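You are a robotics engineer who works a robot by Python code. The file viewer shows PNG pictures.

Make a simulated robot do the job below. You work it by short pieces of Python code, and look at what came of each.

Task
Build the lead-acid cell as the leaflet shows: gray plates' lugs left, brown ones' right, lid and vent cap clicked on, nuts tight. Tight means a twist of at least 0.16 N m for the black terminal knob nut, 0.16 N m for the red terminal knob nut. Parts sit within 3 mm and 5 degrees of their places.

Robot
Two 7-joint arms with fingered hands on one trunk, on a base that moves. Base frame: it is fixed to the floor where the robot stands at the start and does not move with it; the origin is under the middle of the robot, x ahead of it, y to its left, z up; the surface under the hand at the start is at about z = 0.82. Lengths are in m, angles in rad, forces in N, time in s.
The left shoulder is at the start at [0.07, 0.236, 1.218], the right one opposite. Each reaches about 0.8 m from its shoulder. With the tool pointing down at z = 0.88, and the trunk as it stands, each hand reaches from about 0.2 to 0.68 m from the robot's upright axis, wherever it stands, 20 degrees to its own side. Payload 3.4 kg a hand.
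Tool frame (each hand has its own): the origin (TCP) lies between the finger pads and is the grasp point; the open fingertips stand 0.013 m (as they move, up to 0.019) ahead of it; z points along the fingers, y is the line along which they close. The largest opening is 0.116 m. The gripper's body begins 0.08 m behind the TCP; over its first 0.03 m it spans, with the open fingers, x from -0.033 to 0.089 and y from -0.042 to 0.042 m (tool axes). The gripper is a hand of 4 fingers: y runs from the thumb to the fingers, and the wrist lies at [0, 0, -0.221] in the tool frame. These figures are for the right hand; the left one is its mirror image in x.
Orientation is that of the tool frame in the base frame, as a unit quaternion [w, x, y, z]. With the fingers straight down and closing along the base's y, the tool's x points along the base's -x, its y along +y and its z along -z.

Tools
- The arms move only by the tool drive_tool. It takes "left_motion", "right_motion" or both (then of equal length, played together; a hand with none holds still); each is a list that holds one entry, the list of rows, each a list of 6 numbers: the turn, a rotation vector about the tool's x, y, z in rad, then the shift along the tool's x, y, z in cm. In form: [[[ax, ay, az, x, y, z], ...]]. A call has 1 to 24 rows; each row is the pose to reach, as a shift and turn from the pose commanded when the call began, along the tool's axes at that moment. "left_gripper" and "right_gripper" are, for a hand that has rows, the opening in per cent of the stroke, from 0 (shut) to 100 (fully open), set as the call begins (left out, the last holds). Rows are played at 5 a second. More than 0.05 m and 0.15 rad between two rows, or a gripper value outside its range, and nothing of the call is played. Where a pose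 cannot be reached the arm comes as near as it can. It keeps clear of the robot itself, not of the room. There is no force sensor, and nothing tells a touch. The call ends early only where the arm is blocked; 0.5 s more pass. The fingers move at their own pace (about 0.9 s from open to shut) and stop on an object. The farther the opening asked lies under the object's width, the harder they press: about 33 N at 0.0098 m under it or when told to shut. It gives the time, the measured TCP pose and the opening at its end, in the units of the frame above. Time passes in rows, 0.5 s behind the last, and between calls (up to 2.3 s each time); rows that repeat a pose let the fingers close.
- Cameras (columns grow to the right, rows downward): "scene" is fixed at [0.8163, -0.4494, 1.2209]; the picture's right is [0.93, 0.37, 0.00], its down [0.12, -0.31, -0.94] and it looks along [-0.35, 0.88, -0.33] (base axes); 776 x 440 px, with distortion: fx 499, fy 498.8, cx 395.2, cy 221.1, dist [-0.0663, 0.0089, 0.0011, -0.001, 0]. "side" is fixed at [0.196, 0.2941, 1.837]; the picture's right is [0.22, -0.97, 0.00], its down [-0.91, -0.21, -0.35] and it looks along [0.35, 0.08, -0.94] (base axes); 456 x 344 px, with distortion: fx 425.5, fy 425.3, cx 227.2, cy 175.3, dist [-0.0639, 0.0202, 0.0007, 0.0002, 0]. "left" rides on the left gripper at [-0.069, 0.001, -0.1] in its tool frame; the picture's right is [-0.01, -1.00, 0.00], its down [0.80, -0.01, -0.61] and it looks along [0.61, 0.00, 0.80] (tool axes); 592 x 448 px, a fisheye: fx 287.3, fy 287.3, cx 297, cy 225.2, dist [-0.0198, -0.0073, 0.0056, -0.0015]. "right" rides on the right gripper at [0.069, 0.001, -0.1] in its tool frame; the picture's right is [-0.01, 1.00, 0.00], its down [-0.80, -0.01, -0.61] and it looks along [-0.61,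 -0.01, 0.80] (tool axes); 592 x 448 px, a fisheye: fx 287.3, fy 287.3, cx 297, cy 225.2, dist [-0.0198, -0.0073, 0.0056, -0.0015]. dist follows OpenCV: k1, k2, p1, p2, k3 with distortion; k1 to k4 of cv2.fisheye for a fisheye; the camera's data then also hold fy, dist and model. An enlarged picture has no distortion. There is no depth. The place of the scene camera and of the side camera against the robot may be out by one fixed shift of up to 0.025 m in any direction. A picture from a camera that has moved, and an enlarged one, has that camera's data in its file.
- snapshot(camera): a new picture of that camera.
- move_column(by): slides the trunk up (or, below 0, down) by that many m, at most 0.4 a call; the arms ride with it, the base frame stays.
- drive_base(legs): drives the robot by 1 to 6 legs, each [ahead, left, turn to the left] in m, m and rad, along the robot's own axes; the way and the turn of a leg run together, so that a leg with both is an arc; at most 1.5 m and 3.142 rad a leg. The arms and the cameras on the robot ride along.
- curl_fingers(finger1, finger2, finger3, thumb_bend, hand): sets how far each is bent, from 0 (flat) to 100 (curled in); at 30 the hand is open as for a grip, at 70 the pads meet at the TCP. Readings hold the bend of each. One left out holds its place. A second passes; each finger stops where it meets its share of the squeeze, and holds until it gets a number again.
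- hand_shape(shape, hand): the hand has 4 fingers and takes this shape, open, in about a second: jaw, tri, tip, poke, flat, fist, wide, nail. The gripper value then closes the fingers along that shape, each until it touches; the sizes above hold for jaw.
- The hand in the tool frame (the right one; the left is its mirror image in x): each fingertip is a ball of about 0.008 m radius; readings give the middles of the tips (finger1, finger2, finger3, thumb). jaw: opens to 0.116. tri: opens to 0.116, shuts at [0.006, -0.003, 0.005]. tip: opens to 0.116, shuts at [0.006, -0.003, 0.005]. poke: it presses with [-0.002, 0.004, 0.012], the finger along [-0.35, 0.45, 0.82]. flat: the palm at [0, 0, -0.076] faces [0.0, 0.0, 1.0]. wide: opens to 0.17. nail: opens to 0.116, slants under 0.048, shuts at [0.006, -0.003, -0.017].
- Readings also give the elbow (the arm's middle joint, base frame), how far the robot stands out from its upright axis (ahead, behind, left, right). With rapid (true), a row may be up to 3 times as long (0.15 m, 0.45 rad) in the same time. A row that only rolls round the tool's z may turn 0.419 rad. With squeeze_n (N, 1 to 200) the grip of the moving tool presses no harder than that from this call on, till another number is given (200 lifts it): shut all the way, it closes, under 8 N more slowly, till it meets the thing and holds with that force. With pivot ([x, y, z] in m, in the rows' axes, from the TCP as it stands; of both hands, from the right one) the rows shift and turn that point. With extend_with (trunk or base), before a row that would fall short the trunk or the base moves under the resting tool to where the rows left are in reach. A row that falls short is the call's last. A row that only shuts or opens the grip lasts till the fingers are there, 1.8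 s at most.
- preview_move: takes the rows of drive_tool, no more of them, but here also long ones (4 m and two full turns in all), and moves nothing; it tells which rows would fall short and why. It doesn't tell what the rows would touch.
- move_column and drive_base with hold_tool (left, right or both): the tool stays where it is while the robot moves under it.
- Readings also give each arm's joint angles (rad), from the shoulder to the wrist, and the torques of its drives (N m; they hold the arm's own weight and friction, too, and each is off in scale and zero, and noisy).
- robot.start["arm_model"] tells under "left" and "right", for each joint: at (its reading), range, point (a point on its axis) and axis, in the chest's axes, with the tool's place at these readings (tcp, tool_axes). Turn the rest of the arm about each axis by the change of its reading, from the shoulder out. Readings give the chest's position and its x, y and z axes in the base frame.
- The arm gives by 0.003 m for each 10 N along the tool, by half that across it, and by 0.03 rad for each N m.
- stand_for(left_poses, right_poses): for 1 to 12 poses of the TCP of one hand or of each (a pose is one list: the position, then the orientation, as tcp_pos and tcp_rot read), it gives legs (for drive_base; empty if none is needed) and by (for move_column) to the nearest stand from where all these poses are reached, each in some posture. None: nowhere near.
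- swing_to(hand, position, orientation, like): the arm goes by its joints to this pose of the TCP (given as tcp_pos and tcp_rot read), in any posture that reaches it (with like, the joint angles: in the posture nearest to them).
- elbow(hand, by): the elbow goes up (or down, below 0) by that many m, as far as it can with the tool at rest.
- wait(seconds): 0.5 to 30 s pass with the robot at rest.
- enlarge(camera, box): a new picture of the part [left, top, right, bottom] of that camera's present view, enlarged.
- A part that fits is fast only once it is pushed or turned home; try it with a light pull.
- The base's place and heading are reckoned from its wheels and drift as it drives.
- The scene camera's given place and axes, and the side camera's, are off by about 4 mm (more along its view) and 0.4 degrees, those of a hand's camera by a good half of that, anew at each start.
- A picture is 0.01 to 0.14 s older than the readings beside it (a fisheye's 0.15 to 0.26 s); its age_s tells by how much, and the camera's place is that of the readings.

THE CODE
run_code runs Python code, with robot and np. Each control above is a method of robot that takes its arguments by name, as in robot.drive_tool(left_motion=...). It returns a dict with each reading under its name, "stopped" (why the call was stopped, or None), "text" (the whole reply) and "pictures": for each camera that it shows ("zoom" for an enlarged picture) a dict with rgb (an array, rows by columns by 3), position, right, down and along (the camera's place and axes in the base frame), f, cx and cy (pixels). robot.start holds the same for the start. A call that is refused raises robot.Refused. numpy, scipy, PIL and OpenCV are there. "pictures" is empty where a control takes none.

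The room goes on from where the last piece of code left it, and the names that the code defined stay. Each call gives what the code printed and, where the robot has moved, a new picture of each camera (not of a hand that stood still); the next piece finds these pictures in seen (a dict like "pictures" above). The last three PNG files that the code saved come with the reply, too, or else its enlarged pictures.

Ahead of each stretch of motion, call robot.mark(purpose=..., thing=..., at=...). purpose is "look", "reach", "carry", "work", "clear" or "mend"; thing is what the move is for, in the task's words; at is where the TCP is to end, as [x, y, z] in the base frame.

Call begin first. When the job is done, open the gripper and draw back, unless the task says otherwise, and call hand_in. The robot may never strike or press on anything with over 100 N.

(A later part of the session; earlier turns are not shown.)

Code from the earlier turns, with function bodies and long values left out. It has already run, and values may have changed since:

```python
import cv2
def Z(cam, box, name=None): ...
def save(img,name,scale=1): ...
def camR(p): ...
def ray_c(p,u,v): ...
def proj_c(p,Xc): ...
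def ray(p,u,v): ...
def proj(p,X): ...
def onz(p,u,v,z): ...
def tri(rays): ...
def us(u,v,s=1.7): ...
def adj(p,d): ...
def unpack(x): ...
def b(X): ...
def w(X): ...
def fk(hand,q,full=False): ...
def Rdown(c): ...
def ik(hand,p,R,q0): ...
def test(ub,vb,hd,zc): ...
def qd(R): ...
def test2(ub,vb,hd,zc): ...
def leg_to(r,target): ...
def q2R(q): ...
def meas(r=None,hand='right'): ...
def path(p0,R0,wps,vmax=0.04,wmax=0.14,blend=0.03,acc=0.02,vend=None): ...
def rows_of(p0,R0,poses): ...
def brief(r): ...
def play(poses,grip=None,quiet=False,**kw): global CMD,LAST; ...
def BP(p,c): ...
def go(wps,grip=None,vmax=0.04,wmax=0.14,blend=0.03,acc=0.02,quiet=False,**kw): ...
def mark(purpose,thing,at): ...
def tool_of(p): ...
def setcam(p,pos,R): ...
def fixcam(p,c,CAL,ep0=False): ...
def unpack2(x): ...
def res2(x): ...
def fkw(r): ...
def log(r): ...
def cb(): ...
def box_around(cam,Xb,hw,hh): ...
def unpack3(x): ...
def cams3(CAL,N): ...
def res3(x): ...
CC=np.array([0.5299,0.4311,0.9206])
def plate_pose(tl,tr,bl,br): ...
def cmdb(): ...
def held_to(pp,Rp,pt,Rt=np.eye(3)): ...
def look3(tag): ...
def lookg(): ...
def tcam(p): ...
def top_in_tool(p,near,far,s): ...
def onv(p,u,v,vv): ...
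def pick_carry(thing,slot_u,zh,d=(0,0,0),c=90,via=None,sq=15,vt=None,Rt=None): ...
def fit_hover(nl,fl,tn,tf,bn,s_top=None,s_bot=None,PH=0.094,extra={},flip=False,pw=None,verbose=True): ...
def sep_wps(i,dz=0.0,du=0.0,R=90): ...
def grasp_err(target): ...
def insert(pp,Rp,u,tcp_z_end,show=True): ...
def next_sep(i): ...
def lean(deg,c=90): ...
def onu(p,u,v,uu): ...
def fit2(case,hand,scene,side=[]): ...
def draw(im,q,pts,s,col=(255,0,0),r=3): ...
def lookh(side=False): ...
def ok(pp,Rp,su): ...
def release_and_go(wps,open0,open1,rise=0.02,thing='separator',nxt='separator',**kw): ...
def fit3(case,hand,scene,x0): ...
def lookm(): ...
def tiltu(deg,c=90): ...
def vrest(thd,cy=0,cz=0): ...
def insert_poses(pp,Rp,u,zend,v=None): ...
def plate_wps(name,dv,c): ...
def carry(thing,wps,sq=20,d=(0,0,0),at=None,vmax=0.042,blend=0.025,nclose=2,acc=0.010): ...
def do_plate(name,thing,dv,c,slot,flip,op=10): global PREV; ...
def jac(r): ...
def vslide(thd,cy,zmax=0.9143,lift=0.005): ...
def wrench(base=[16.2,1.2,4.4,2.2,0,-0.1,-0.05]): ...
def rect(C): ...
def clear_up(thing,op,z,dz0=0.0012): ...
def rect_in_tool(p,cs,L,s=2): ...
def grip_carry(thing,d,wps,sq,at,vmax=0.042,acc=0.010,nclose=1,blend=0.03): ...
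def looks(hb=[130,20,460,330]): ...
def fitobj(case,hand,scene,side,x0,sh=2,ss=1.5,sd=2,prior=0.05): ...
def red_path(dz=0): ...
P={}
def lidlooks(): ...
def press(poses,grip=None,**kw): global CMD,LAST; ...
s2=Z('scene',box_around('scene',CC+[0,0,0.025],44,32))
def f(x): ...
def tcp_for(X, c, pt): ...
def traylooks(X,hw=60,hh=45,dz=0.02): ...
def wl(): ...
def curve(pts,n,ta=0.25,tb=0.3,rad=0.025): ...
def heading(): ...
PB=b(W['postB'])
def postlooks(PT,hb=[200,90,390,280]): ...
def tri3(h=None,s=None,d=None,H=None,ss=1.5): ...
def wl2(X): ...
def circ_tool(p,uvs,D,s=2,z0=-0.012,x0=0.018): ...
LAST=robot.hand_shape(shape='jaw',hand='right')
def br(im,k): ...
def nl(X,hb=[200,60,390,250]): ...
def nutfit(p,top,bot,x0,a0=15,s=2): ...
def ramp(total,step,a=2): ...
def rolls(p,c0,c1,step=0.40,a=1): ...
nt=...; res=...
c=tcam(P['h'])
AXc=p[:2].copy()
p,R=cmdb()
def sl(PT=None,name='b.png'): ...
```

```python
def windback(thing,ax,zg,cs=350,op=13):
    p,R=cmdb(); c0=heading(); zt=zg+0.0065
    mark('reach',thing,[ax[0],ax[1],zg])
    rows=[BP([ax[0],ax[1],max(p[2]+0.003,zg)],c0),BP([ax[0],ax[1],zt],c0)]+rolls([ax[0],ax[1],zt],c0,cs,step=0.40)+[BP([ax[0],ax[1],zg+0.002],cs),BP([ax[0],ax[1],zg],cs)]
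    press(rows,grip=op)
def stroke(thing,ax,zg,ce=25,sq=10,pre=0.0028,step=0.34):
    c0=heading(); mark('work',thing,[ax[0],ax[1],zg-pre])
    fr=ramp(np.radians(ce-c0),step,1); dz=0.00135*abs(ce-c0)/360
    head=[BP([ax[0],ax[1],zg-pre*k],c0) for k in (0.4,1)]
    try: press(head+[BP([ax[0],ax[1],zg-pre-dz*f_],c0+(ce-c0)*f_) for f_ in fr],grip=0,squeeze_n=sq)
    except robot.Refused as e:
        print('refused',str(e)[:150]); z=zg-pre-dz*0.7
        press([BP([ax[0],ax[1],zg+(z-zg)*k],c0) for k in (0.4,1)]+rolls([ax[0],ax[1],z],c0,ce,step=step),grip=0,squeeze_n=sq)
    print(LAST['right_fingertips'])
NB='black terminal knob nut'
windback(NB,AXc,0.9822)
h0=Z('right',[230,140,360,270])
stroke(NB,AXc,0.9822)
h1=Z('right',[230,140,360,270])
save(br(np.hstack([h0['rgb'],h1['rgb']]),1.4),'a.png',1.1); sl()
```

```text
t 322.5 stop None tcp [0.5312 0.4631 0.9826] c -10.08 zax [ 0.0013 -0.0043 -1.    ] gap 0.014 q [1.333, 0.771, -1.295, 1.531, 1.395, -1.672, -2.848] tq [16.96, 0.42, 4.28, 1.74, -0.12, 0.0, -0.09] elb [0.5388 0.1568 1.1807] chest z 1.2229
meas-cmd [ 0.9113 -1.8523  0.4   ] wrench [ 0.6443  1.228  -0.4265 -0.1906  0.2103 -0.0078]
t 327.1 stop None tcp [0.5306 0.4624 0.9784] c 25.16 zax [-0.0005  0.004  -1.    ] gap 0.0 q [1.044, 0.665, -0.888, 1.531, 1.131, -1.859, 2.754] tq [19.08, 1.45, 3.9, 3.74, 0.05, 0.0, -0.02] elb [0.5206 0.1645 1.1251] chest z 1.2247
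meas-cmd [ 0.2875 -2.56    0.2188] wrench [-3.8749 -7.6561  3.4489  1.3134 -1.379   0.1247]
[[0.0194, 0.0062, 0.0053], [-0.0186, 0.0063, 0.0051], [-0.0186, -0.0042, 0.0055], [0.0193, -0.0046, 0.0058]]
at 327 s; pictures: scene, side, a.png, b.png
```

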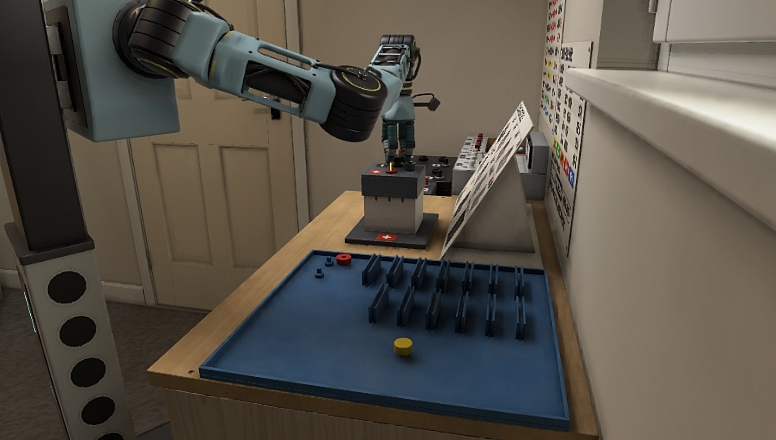

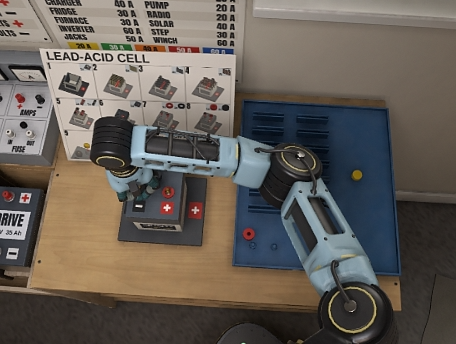

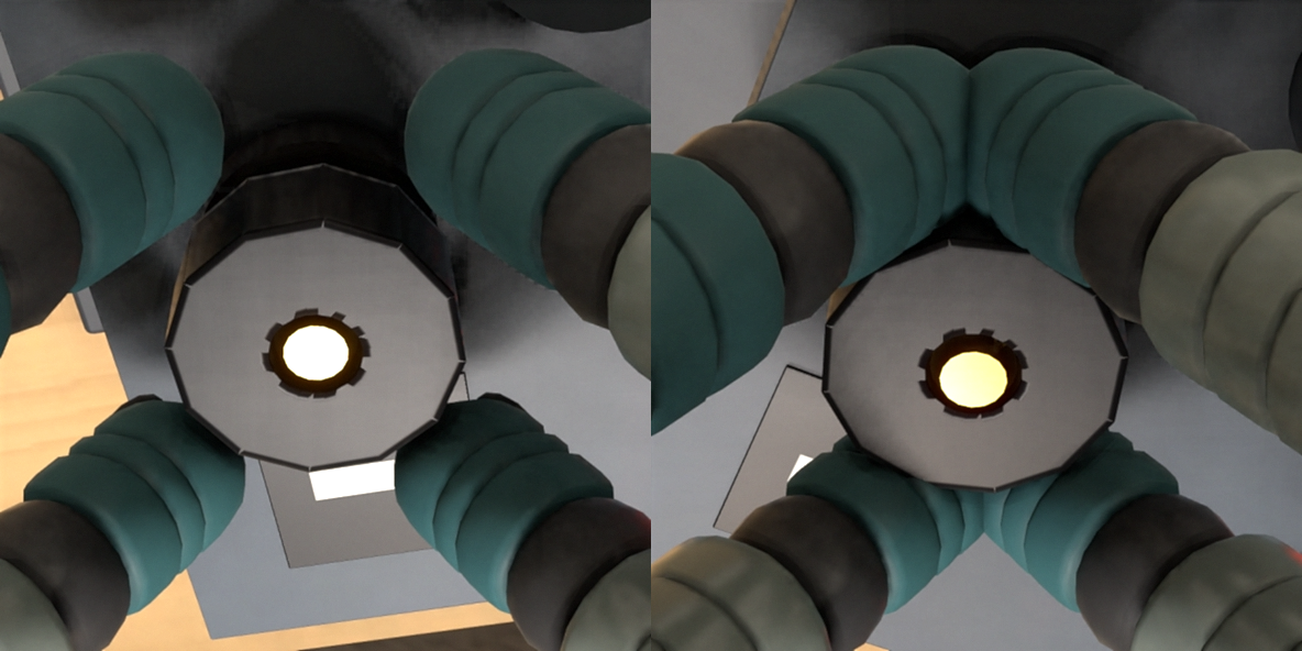

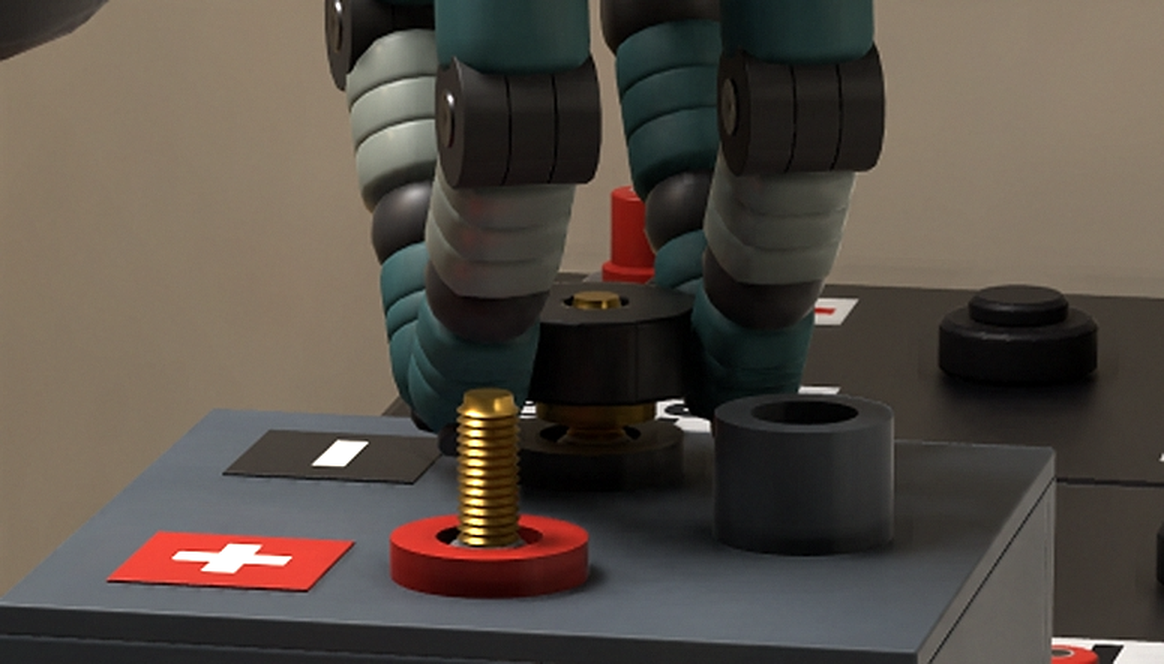

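```python
AXc=AXc+np.array([-0.0006,-0.0004])
def cycle(thing,ax,zg,PT,pre=0.0013,sq=10,ce=25):
    windback(thing,ax,zg)
    h0=Z('right',[230,140,360,270]); sl(PT,'c.png')
    stroke(thing,ax,zg,pre=pre,sq=sq,ce=ce)
    h1=Z('right',[230,140,360,270])
    save(br(np.hstack([h0['rgb'],h1['rgb']]),1.4),'a.png',1.1); sl(PT)
cycle(NB,AXc,0.9810,PB)
```

```text
t 331.5 stop None tcp [0.5305 0.4613 0.9811] c -9.96 zax [-0.0043 -0.0013 -1.    ] gap 0.0156 q [1.3, 0.771, -1.258, 1.534, 1.375, -1.682, -2.854] tq [17.09, 1.28, 4.04, 2.36, -0.07, -0.05, 0.01] elb [0.5361 0.1529 1.1777] chest z 1.2249
meas-cmd [ 0.8067 -3.2616  0.1   ] wrench [-1.4578 -4.778  -0.0793  0.9874 -0.3459 -0.0919]
t 336.8 stop None tcp [0.5294 0.4615 0.9793] c 25.05 zax [-0.0023  0.0017 -1.    ] gap 0.0 q [1.051, 0.67, -0.899, 1.534, 1.141, -1.857, 2.759] tq [18.44, 0.85, 3.72, 3.14, 0.06, 0.2, -0.05] elb [0.5202 0.1666 1.1257] chest z 1.2242
meas-cmd [-0.2786 -3.0821  0.8187] wrench [-2.5667 -3.8798  1.7253  0.7511 -0.946   0.1181]
[[0.0189, 0.0025, 0.0037], [-0.0189, 0.0057, 0.0059], [-0.0194, -0.0019, 0.0032], [0.0193, -0.0057, 0.0034]]
at 337 s; pictures: scene, side, c.png, a.png, b.png
```

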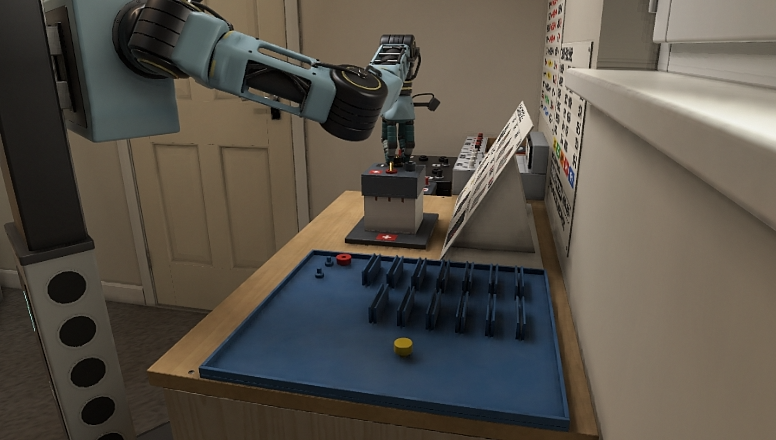

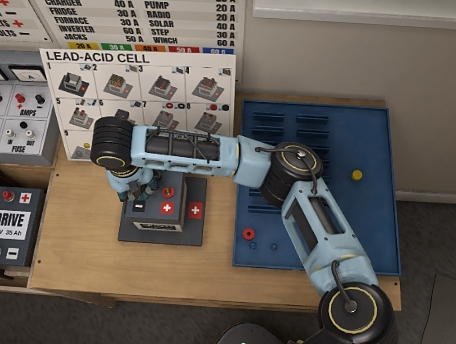

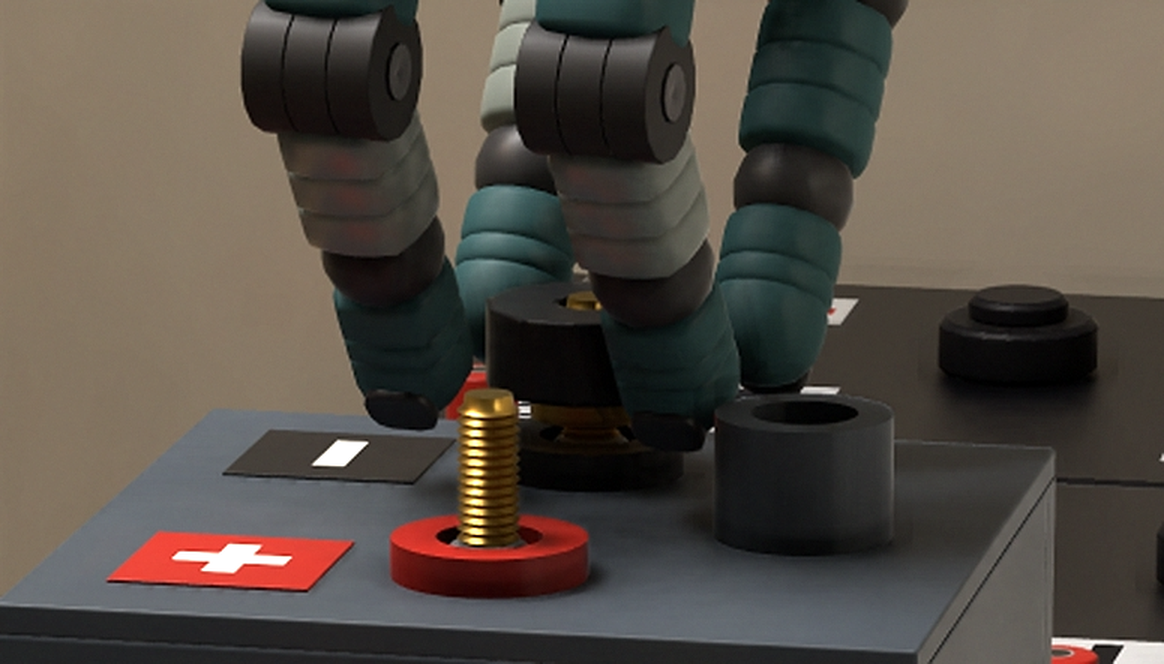

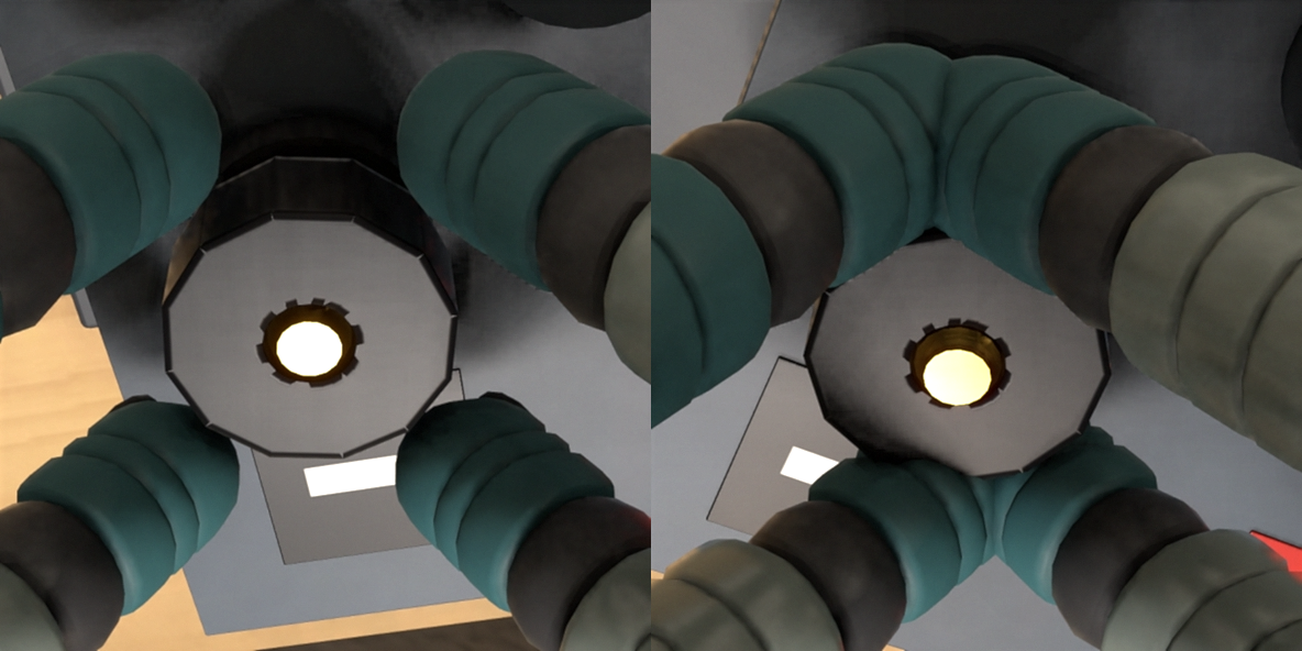

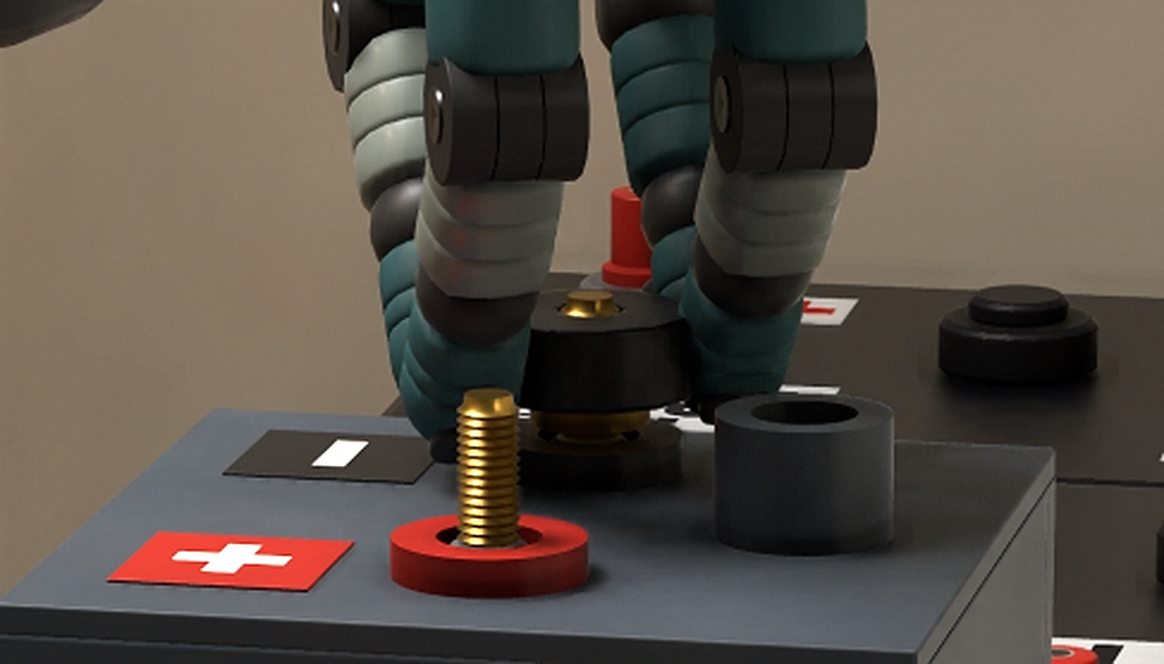

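```python
cycle(NB,AXc,0.9799,PB,pre=0.0018,ce=20)
```

```text
t 341.7 stop None tcp [0.5288 0.4604 0.9803] c -9.96 zax [-0.0046 -0.0033 -1.    ] gap 0.0149 q [1.307, 0.771, -1.272, 1.536, 1.381, -1.674, -2.848] tq [16.8, 0.59, 4.1, 2.27, -0.09, -0.04, -0.01] elb [0.5353 0.1565 1.1756] chest z 1.2247
meas-cmd [-0.869  -4.2007  0.4   ] wrench [-1.3146 -2.0523 -0.5624  0.4724 -0.2185 -0.087 ]
t 346.7 stop None tcp [0.5305 0.4619 0.9772] c 19.93 zax [-0.0024  0.0038 -1.    ] gap 0.0001 q [1.03, 0.66, -0.866, 1.536, 1.119, -1.871, 2.841] tq [18.56, 1.3, 3.8, 3.07, -0.09, -0.12, 0.0] elb [0.5158 0.1665 1.1221] chest z 1.2222
meas-cmd [ 0.8059 -2.6533  0.3375] wrench [-2.3619 -4.721   2.462   0.6397 -1.035   0.0632]
[[0.0184, 0.0028, 0.0038], [-0.0194, 0.0066, 0.0049], [-0.0188, 0.0006, 0.0033], [0.0194, -0.0044, 0.0048]]
at 347 s; pictures: scene, right, side, c.png, a.png, b.png
```

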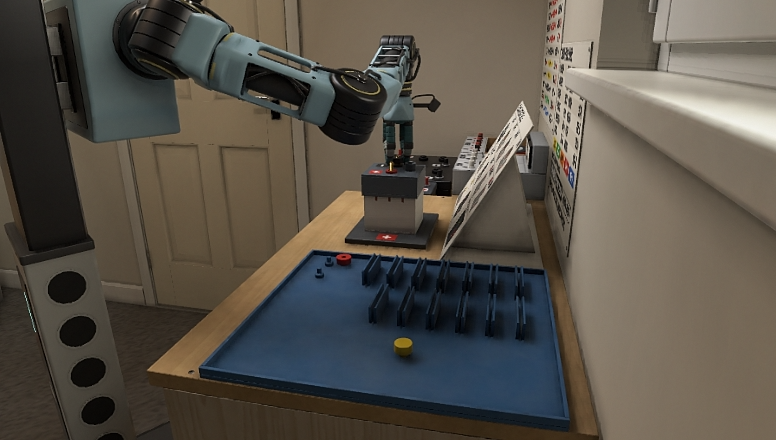

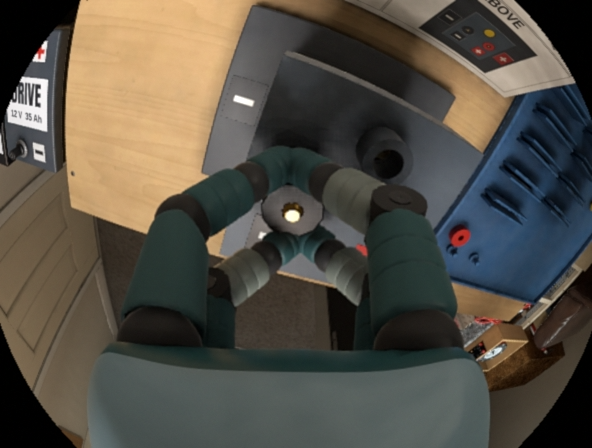

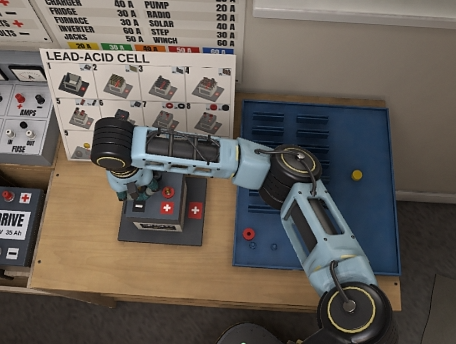

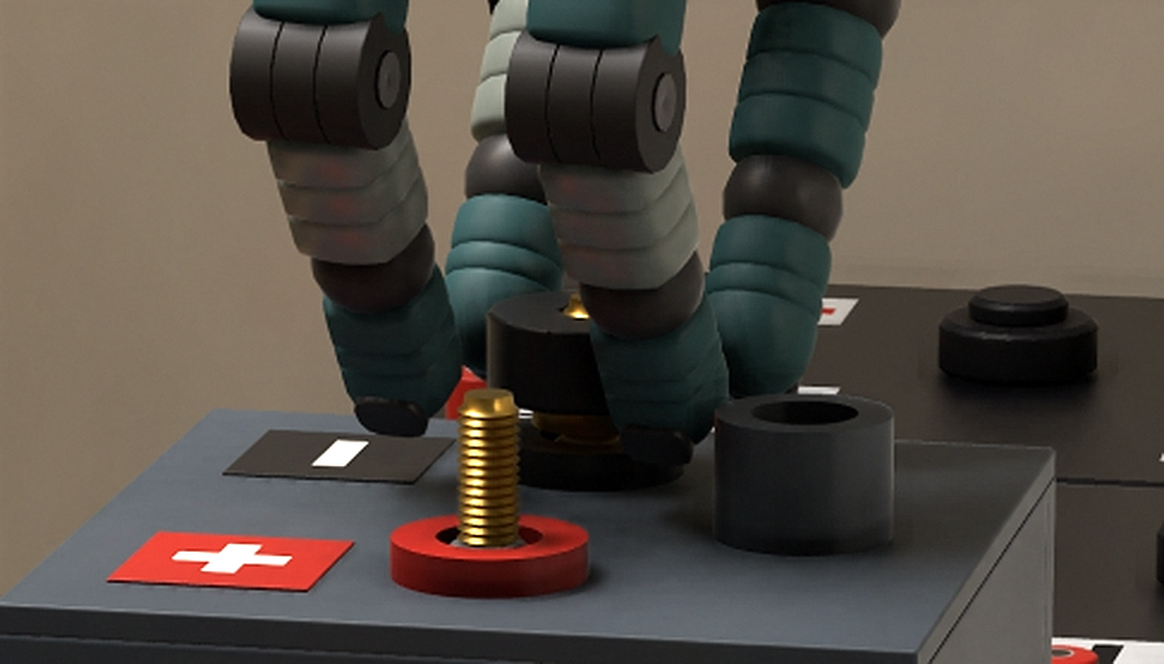

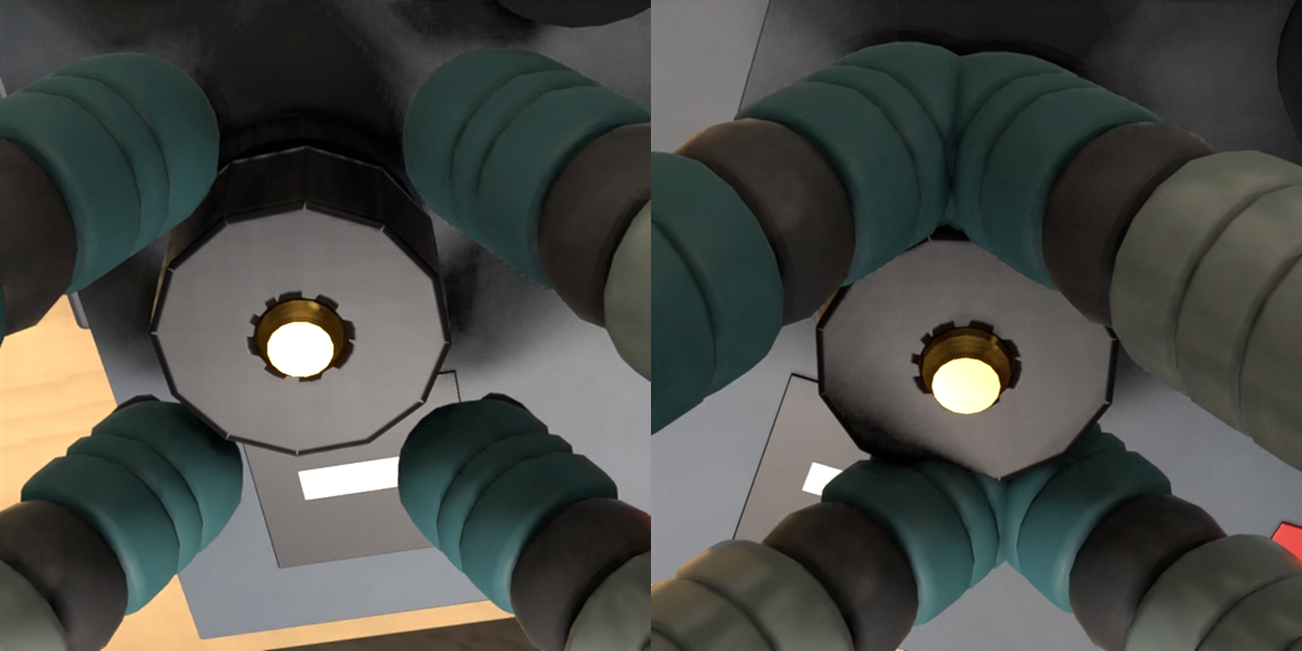

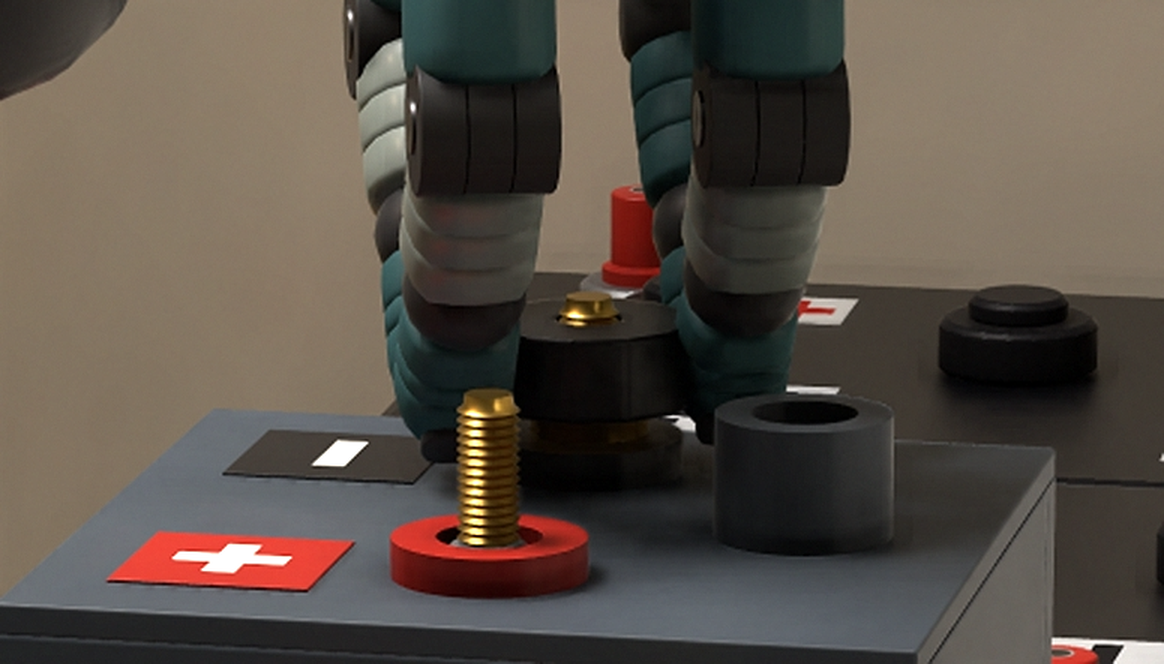

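```python
windback(NB,AXc,0.9792)
h0=Z('right',[230,140,360,270]); sl(PB,'c.png')
stroke(NB,AXc,0.9792,pre=0.0032,sq=22,ce=170,step=0.27)
h1=Z('right',[230,140,360,270])
save(br(np.hstack([h0['rgb'],h1['rgb']]),1.6),'a.png',1.1); sl(PB)
```

```text
t 351.1 stop None tcp [0.5295 0.4627 0.9801] c -9.96 zax [-0.0007 -0.0039 -1.    ] gap 0.0158 q [1.299, 0.77, -1.262, 1.536, 1.372, -1.679, -2.85] tq [17.04, 1.47, 4.15, 1.96, -0.06, 0.03, -0.02] elb [0.5364 0.1552 1.1792] chest z 1.2249
meas-cmd [-0.1814 -1.8818  0.9   ] wrench [-0.0601 -3.6944 -0.3201  0.8411  0.0019 -0.062 ]
t 354.6 stop None tcp [0.5288 0.4629 0.9808] c 170.04 zax [ 0.0033  0.0075 -1.    ] gap 0.0 q [1.19, 0.737, -1.101, 1.539, 1.274, -1.752, 0.276] tq [9.42, 1.38, 1.3, 2.29, 1.01, -1.55, 0.06] elb [0.5322 0.1581 1.1557] chest z 1.2237
meas-cmd [-0.8558 -1.669   5.475 ] wrench [ -6.6328 -14.5811 -10.5141   2.0688   0.2597  -0.3004]
[[0.0185, -0.0026, 0.0004], [-0.0203, 0.011, 0.0056], [-0.0195, 0.0068, -0.0002], [0.019, -0.0085, 0.0052]]
at 355 s; pictures: scene, right, side, c.png, a.png, b.png
```

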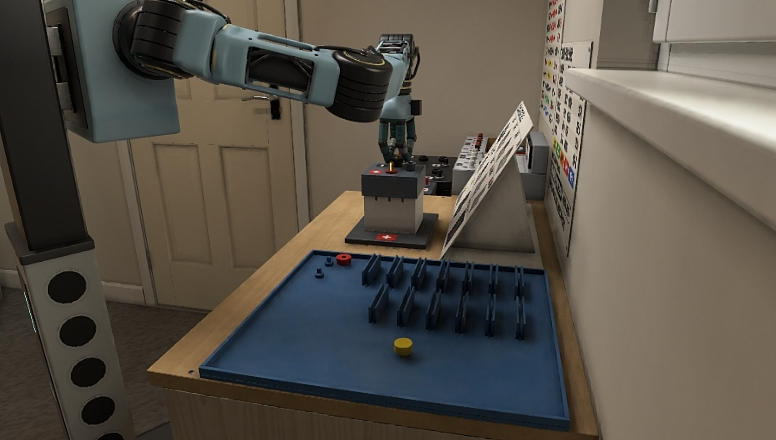

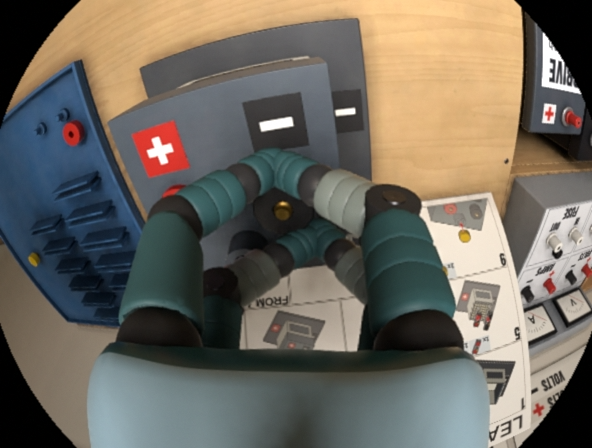

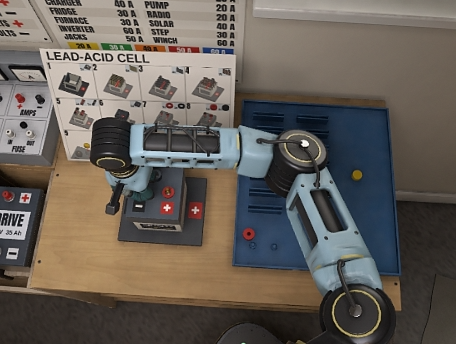

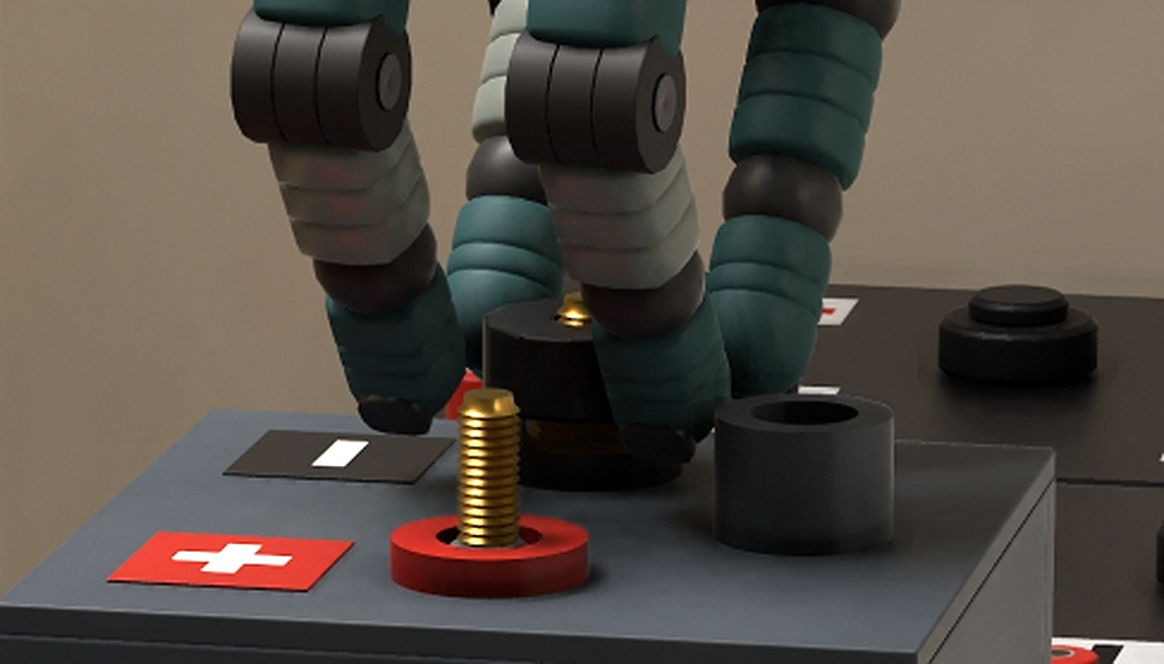

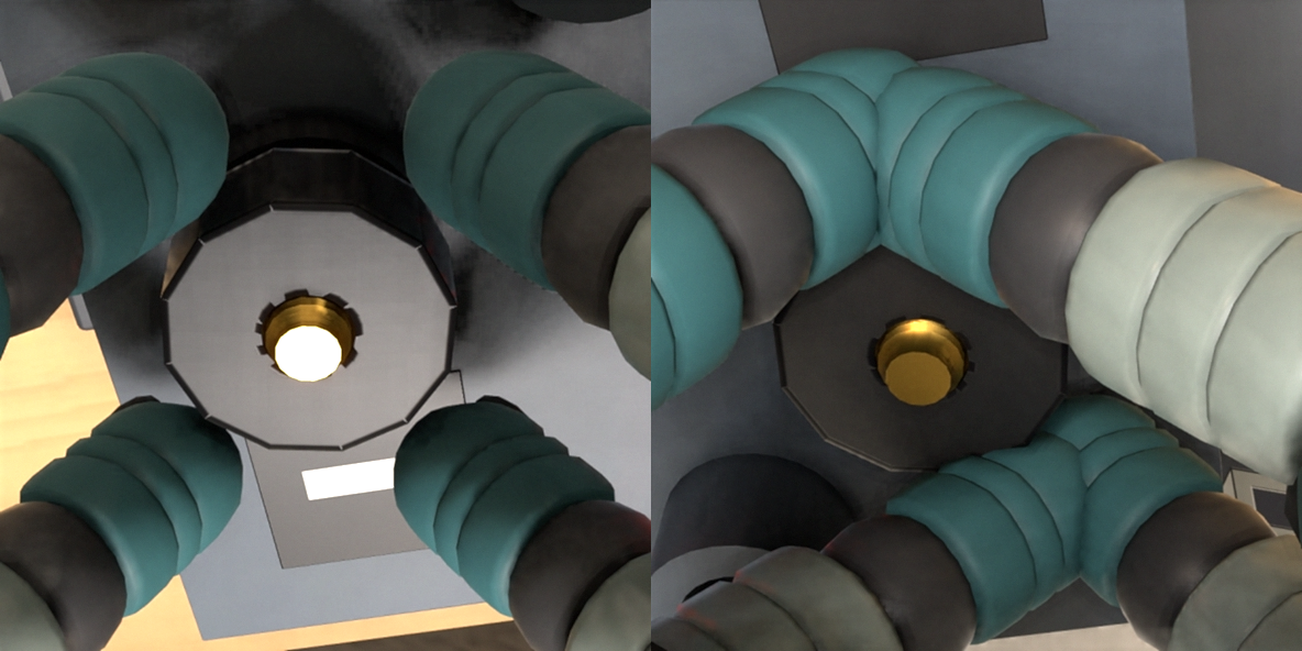

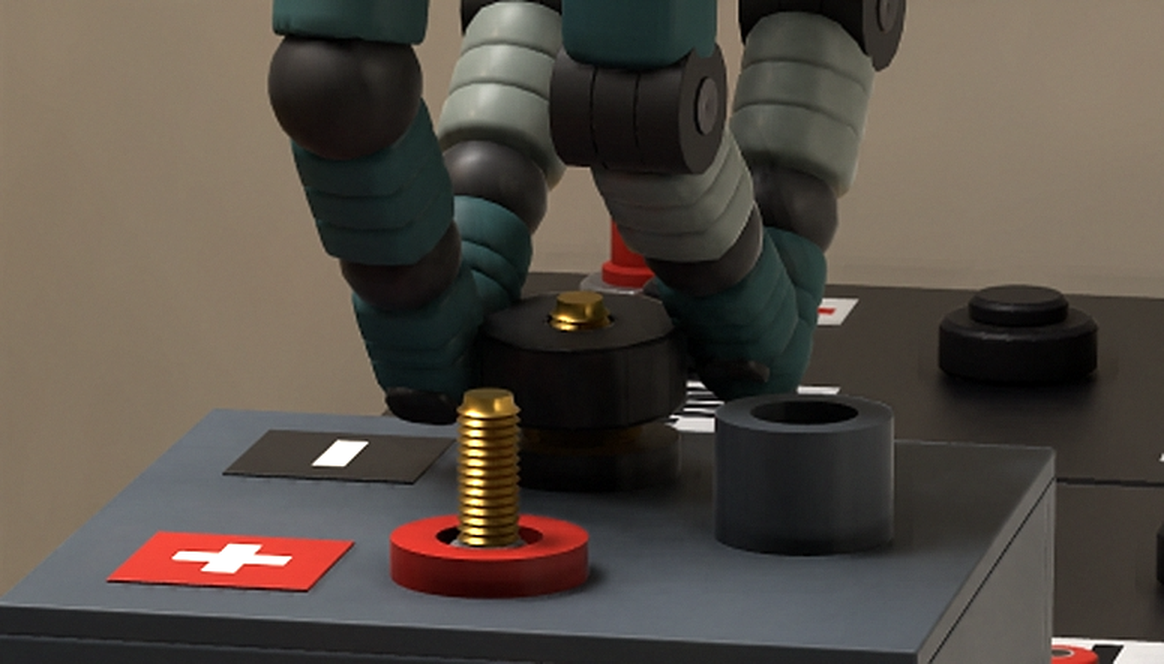

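```python
BJ=np.array([-0.019,0,0.0]); c0=heading(); p,R=cmdb()
g=tcp_for([AXc[0],AXc[1],0.9788],c0,BJ)
mark('reach',NB,g)
press([BP([p[0],p[1],0.981],c0),BP([p[0],p[1],0.986],c0),BP([p[0]*.6+g[0]*.4,p[1]*.6+g[1]*.4,0.988],c0),BP([p[0]*.1+g[0]*.9,p[1]*.1+g[1]*.9,0.985],c0),BP(g+[0,0,0.001],c0),BP(g,c0)],grip=28)
print(LAST['right_fingertips'])
P['h']=Z('right',[220,160,370,310]); save(br(P['h']['rgb'],1.8),'a.png',2); sl(PB)
```

```text
t 356.3 stop None tcp [0.5098 0.4654 0.979 ] c 170.04 zax [ 0.0023  0.0016 -1.    ] gap 0.0337 q [1.182, 0.719, -1.103, 1.581, 1.274, -1.765, 0.33] tq [17.07, 0.79, 3.71, 2.77, 0.01, 0.0, -0.09] elb [0.5283 0.1656 1.1519] chest z 1.2237
meas-cmd [-1.2013 -2.5264  0.2   ] wrench [-2.2722 -4.6529 -0.3425  0.9411 -0.5608  0.0361]
[[0.0192, 0.0246, 0.0051], [-0.0187, 0.0243, 0.0043], [-0.019, -0.025, 0.004], [0.018, -0.0241, 0.0032]]
at 356 s; pictures: scene, right, side, a.png, b.png
```

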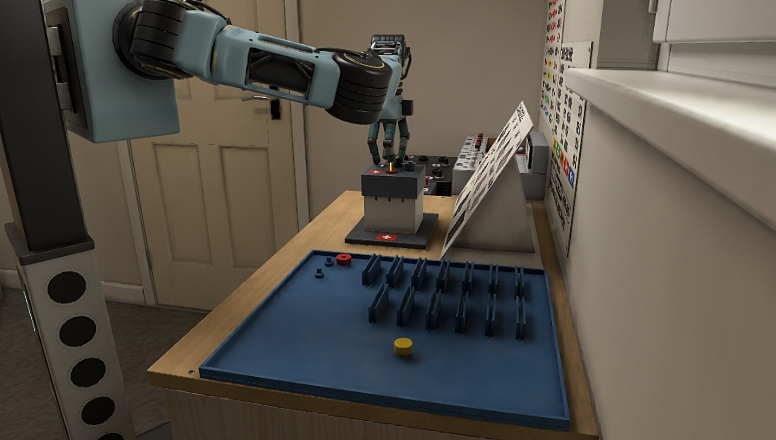

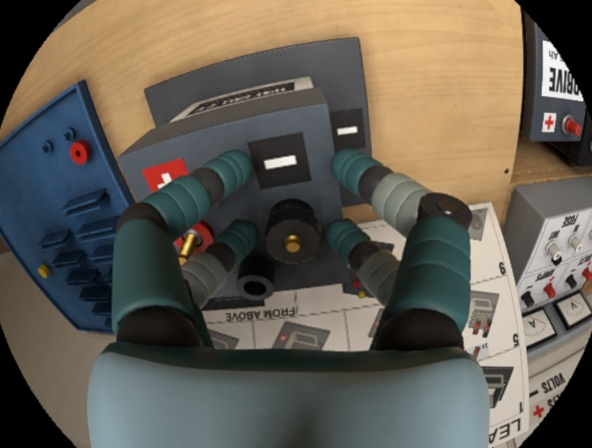

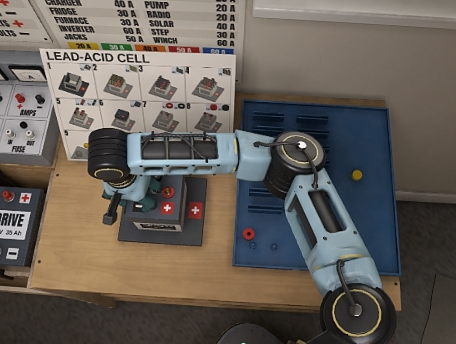

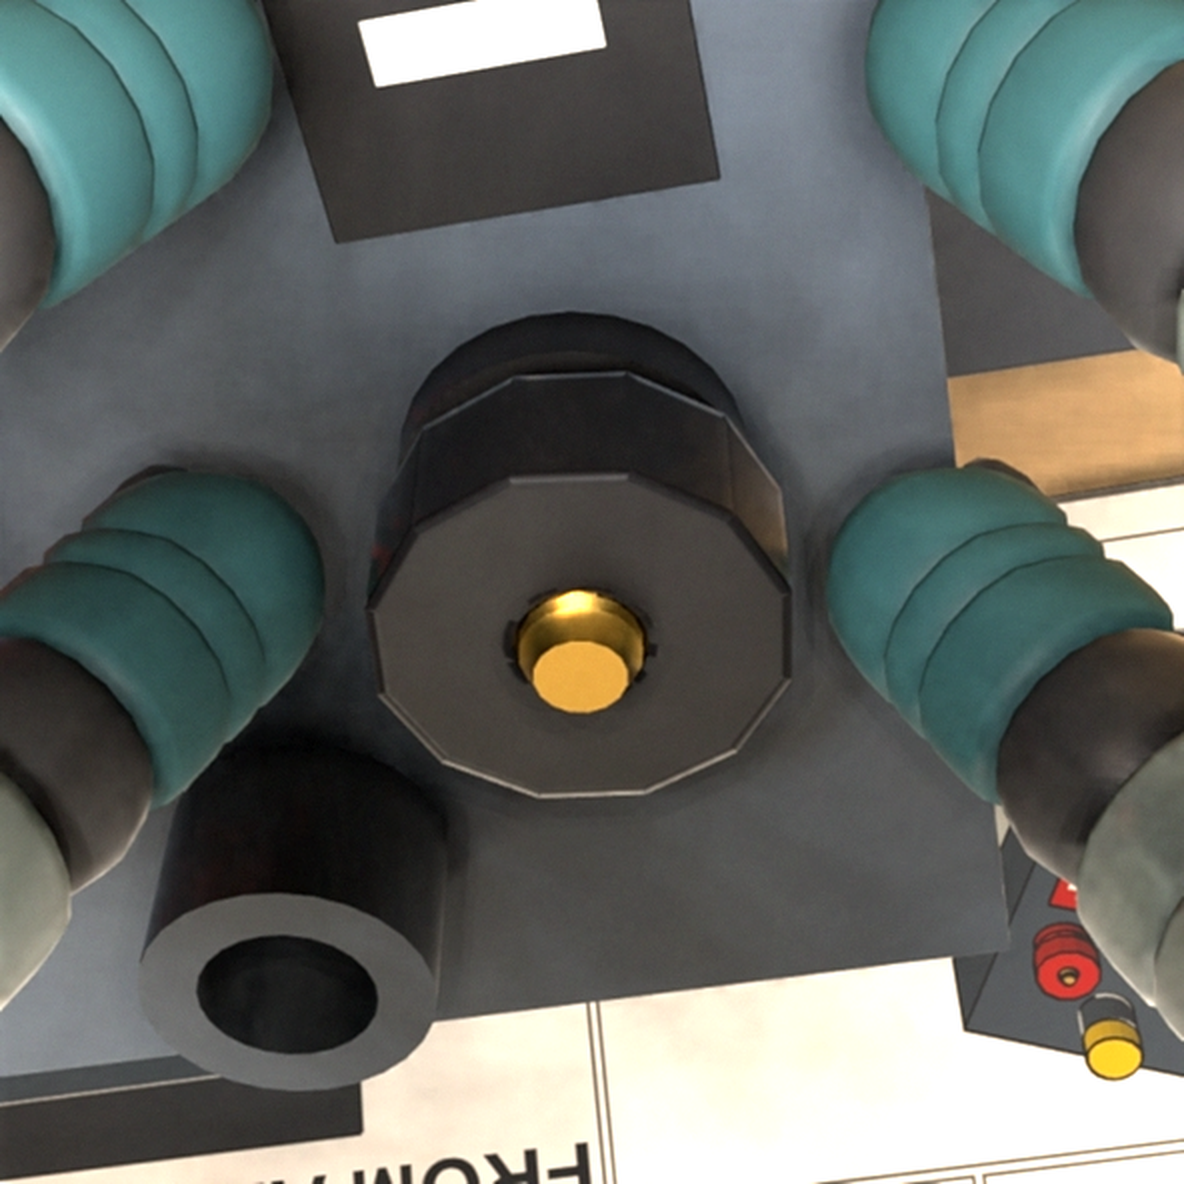

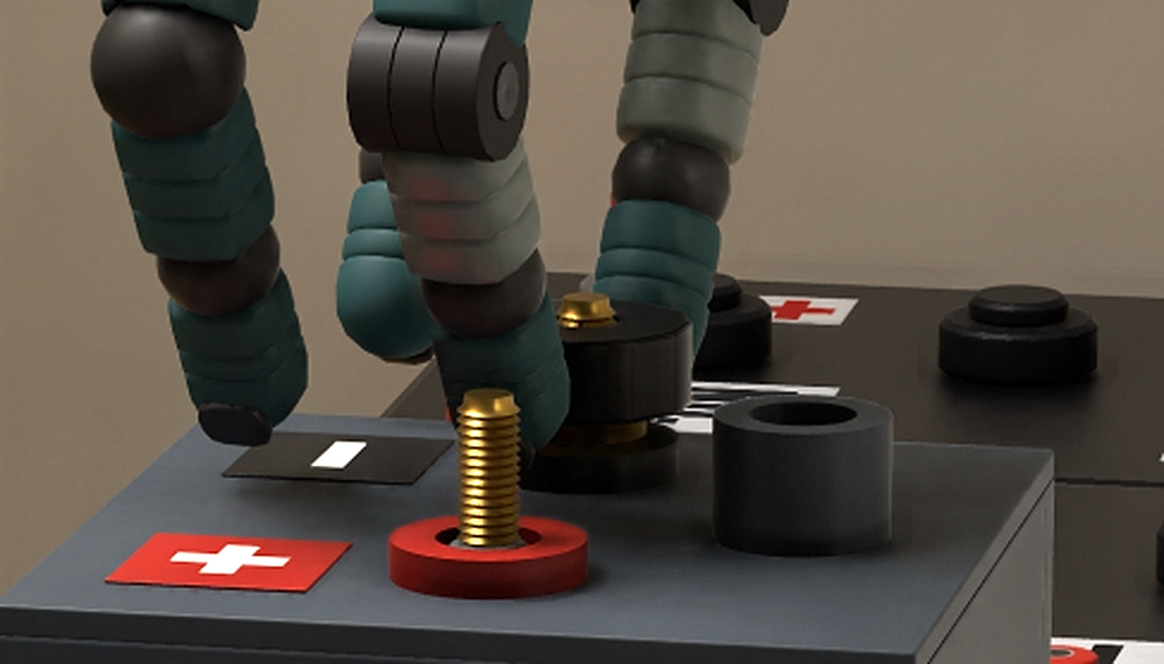

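```python
s3=Z('scene',box_around('scene',CC+[0,0,0.025],44,32))
A=br(s2['rgb'],1.6); B=br(s3['rgb'],1.6)
save(np.vstack([np.hstack([s[190:400,140:300] for s in (A,B)]+[s[120:330,520:640] for s in (A,B)]),np.hstack([s[230:440,140:300] for s in (A,B)]+[s[230:440,500:620] for s in (A,B)])]),'a.png',2.4)
def shift(a,b_,box):
    x0,y0,x1,y1=box; ga=cv2.cvtColor(a,cv2.COLOR_RGB2GRAY).astype(np.float32); gb=cv2.cvtColor(b_,cv2.COLOR_RGB2GRAY).astype(np.float32)
    m=cv2.matchTemplate(gb[y0-6:y1+6,x0-6:x1+6],ga[y0:y1,x0:x1],cv2.TM_CCOEFF_NORMED); j,i=np.unravel_index(m.argmax(),m.shape)
    f=lambda l,c_,r:0.5*(l-r)/(l-2*c_+r)
    try: return round(i-6+f(m[j,i-1],m[j,i],m[j,i+1]),2),round(j-6+f(m[j-1,i],m[j,i],m[j+1,i]),2),round(float(m.max()),3)
    except Exception: return i-6,j-6,m.max()
for n,bx in {'lid top front-right':(150,195,185,225),'lid bottom front-right':(152,340,176,362),'lid top back-left':(590,130,615,155),'lid bottom back-right':(530,360,555,385),'case mark':(340,385,370,410),'battery post':(730,170,770,245)}.items(): print(n,shift(s2['rgb'],s3['rgb'],bx))
```

```text
lid top front-right (np.float64(-0.78), np.float64(0.53), 0.975)
lid bottom front-right (np.float64(-0.73), np.float64(0.54), 0.981)
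lid top back-left (np.float64(-0.27), np.float64(0.15), 0.943)
lid bottom back-right (np.float64(-0.82), np.float64(0.76), 0.988)
case mark (np.float64(-0.01), np.float64(-0.01), 0.998)
battery post (np.float64(-0.02), np.float64(-0.02), 0.957)
at 356 s; pictures: a.png
```

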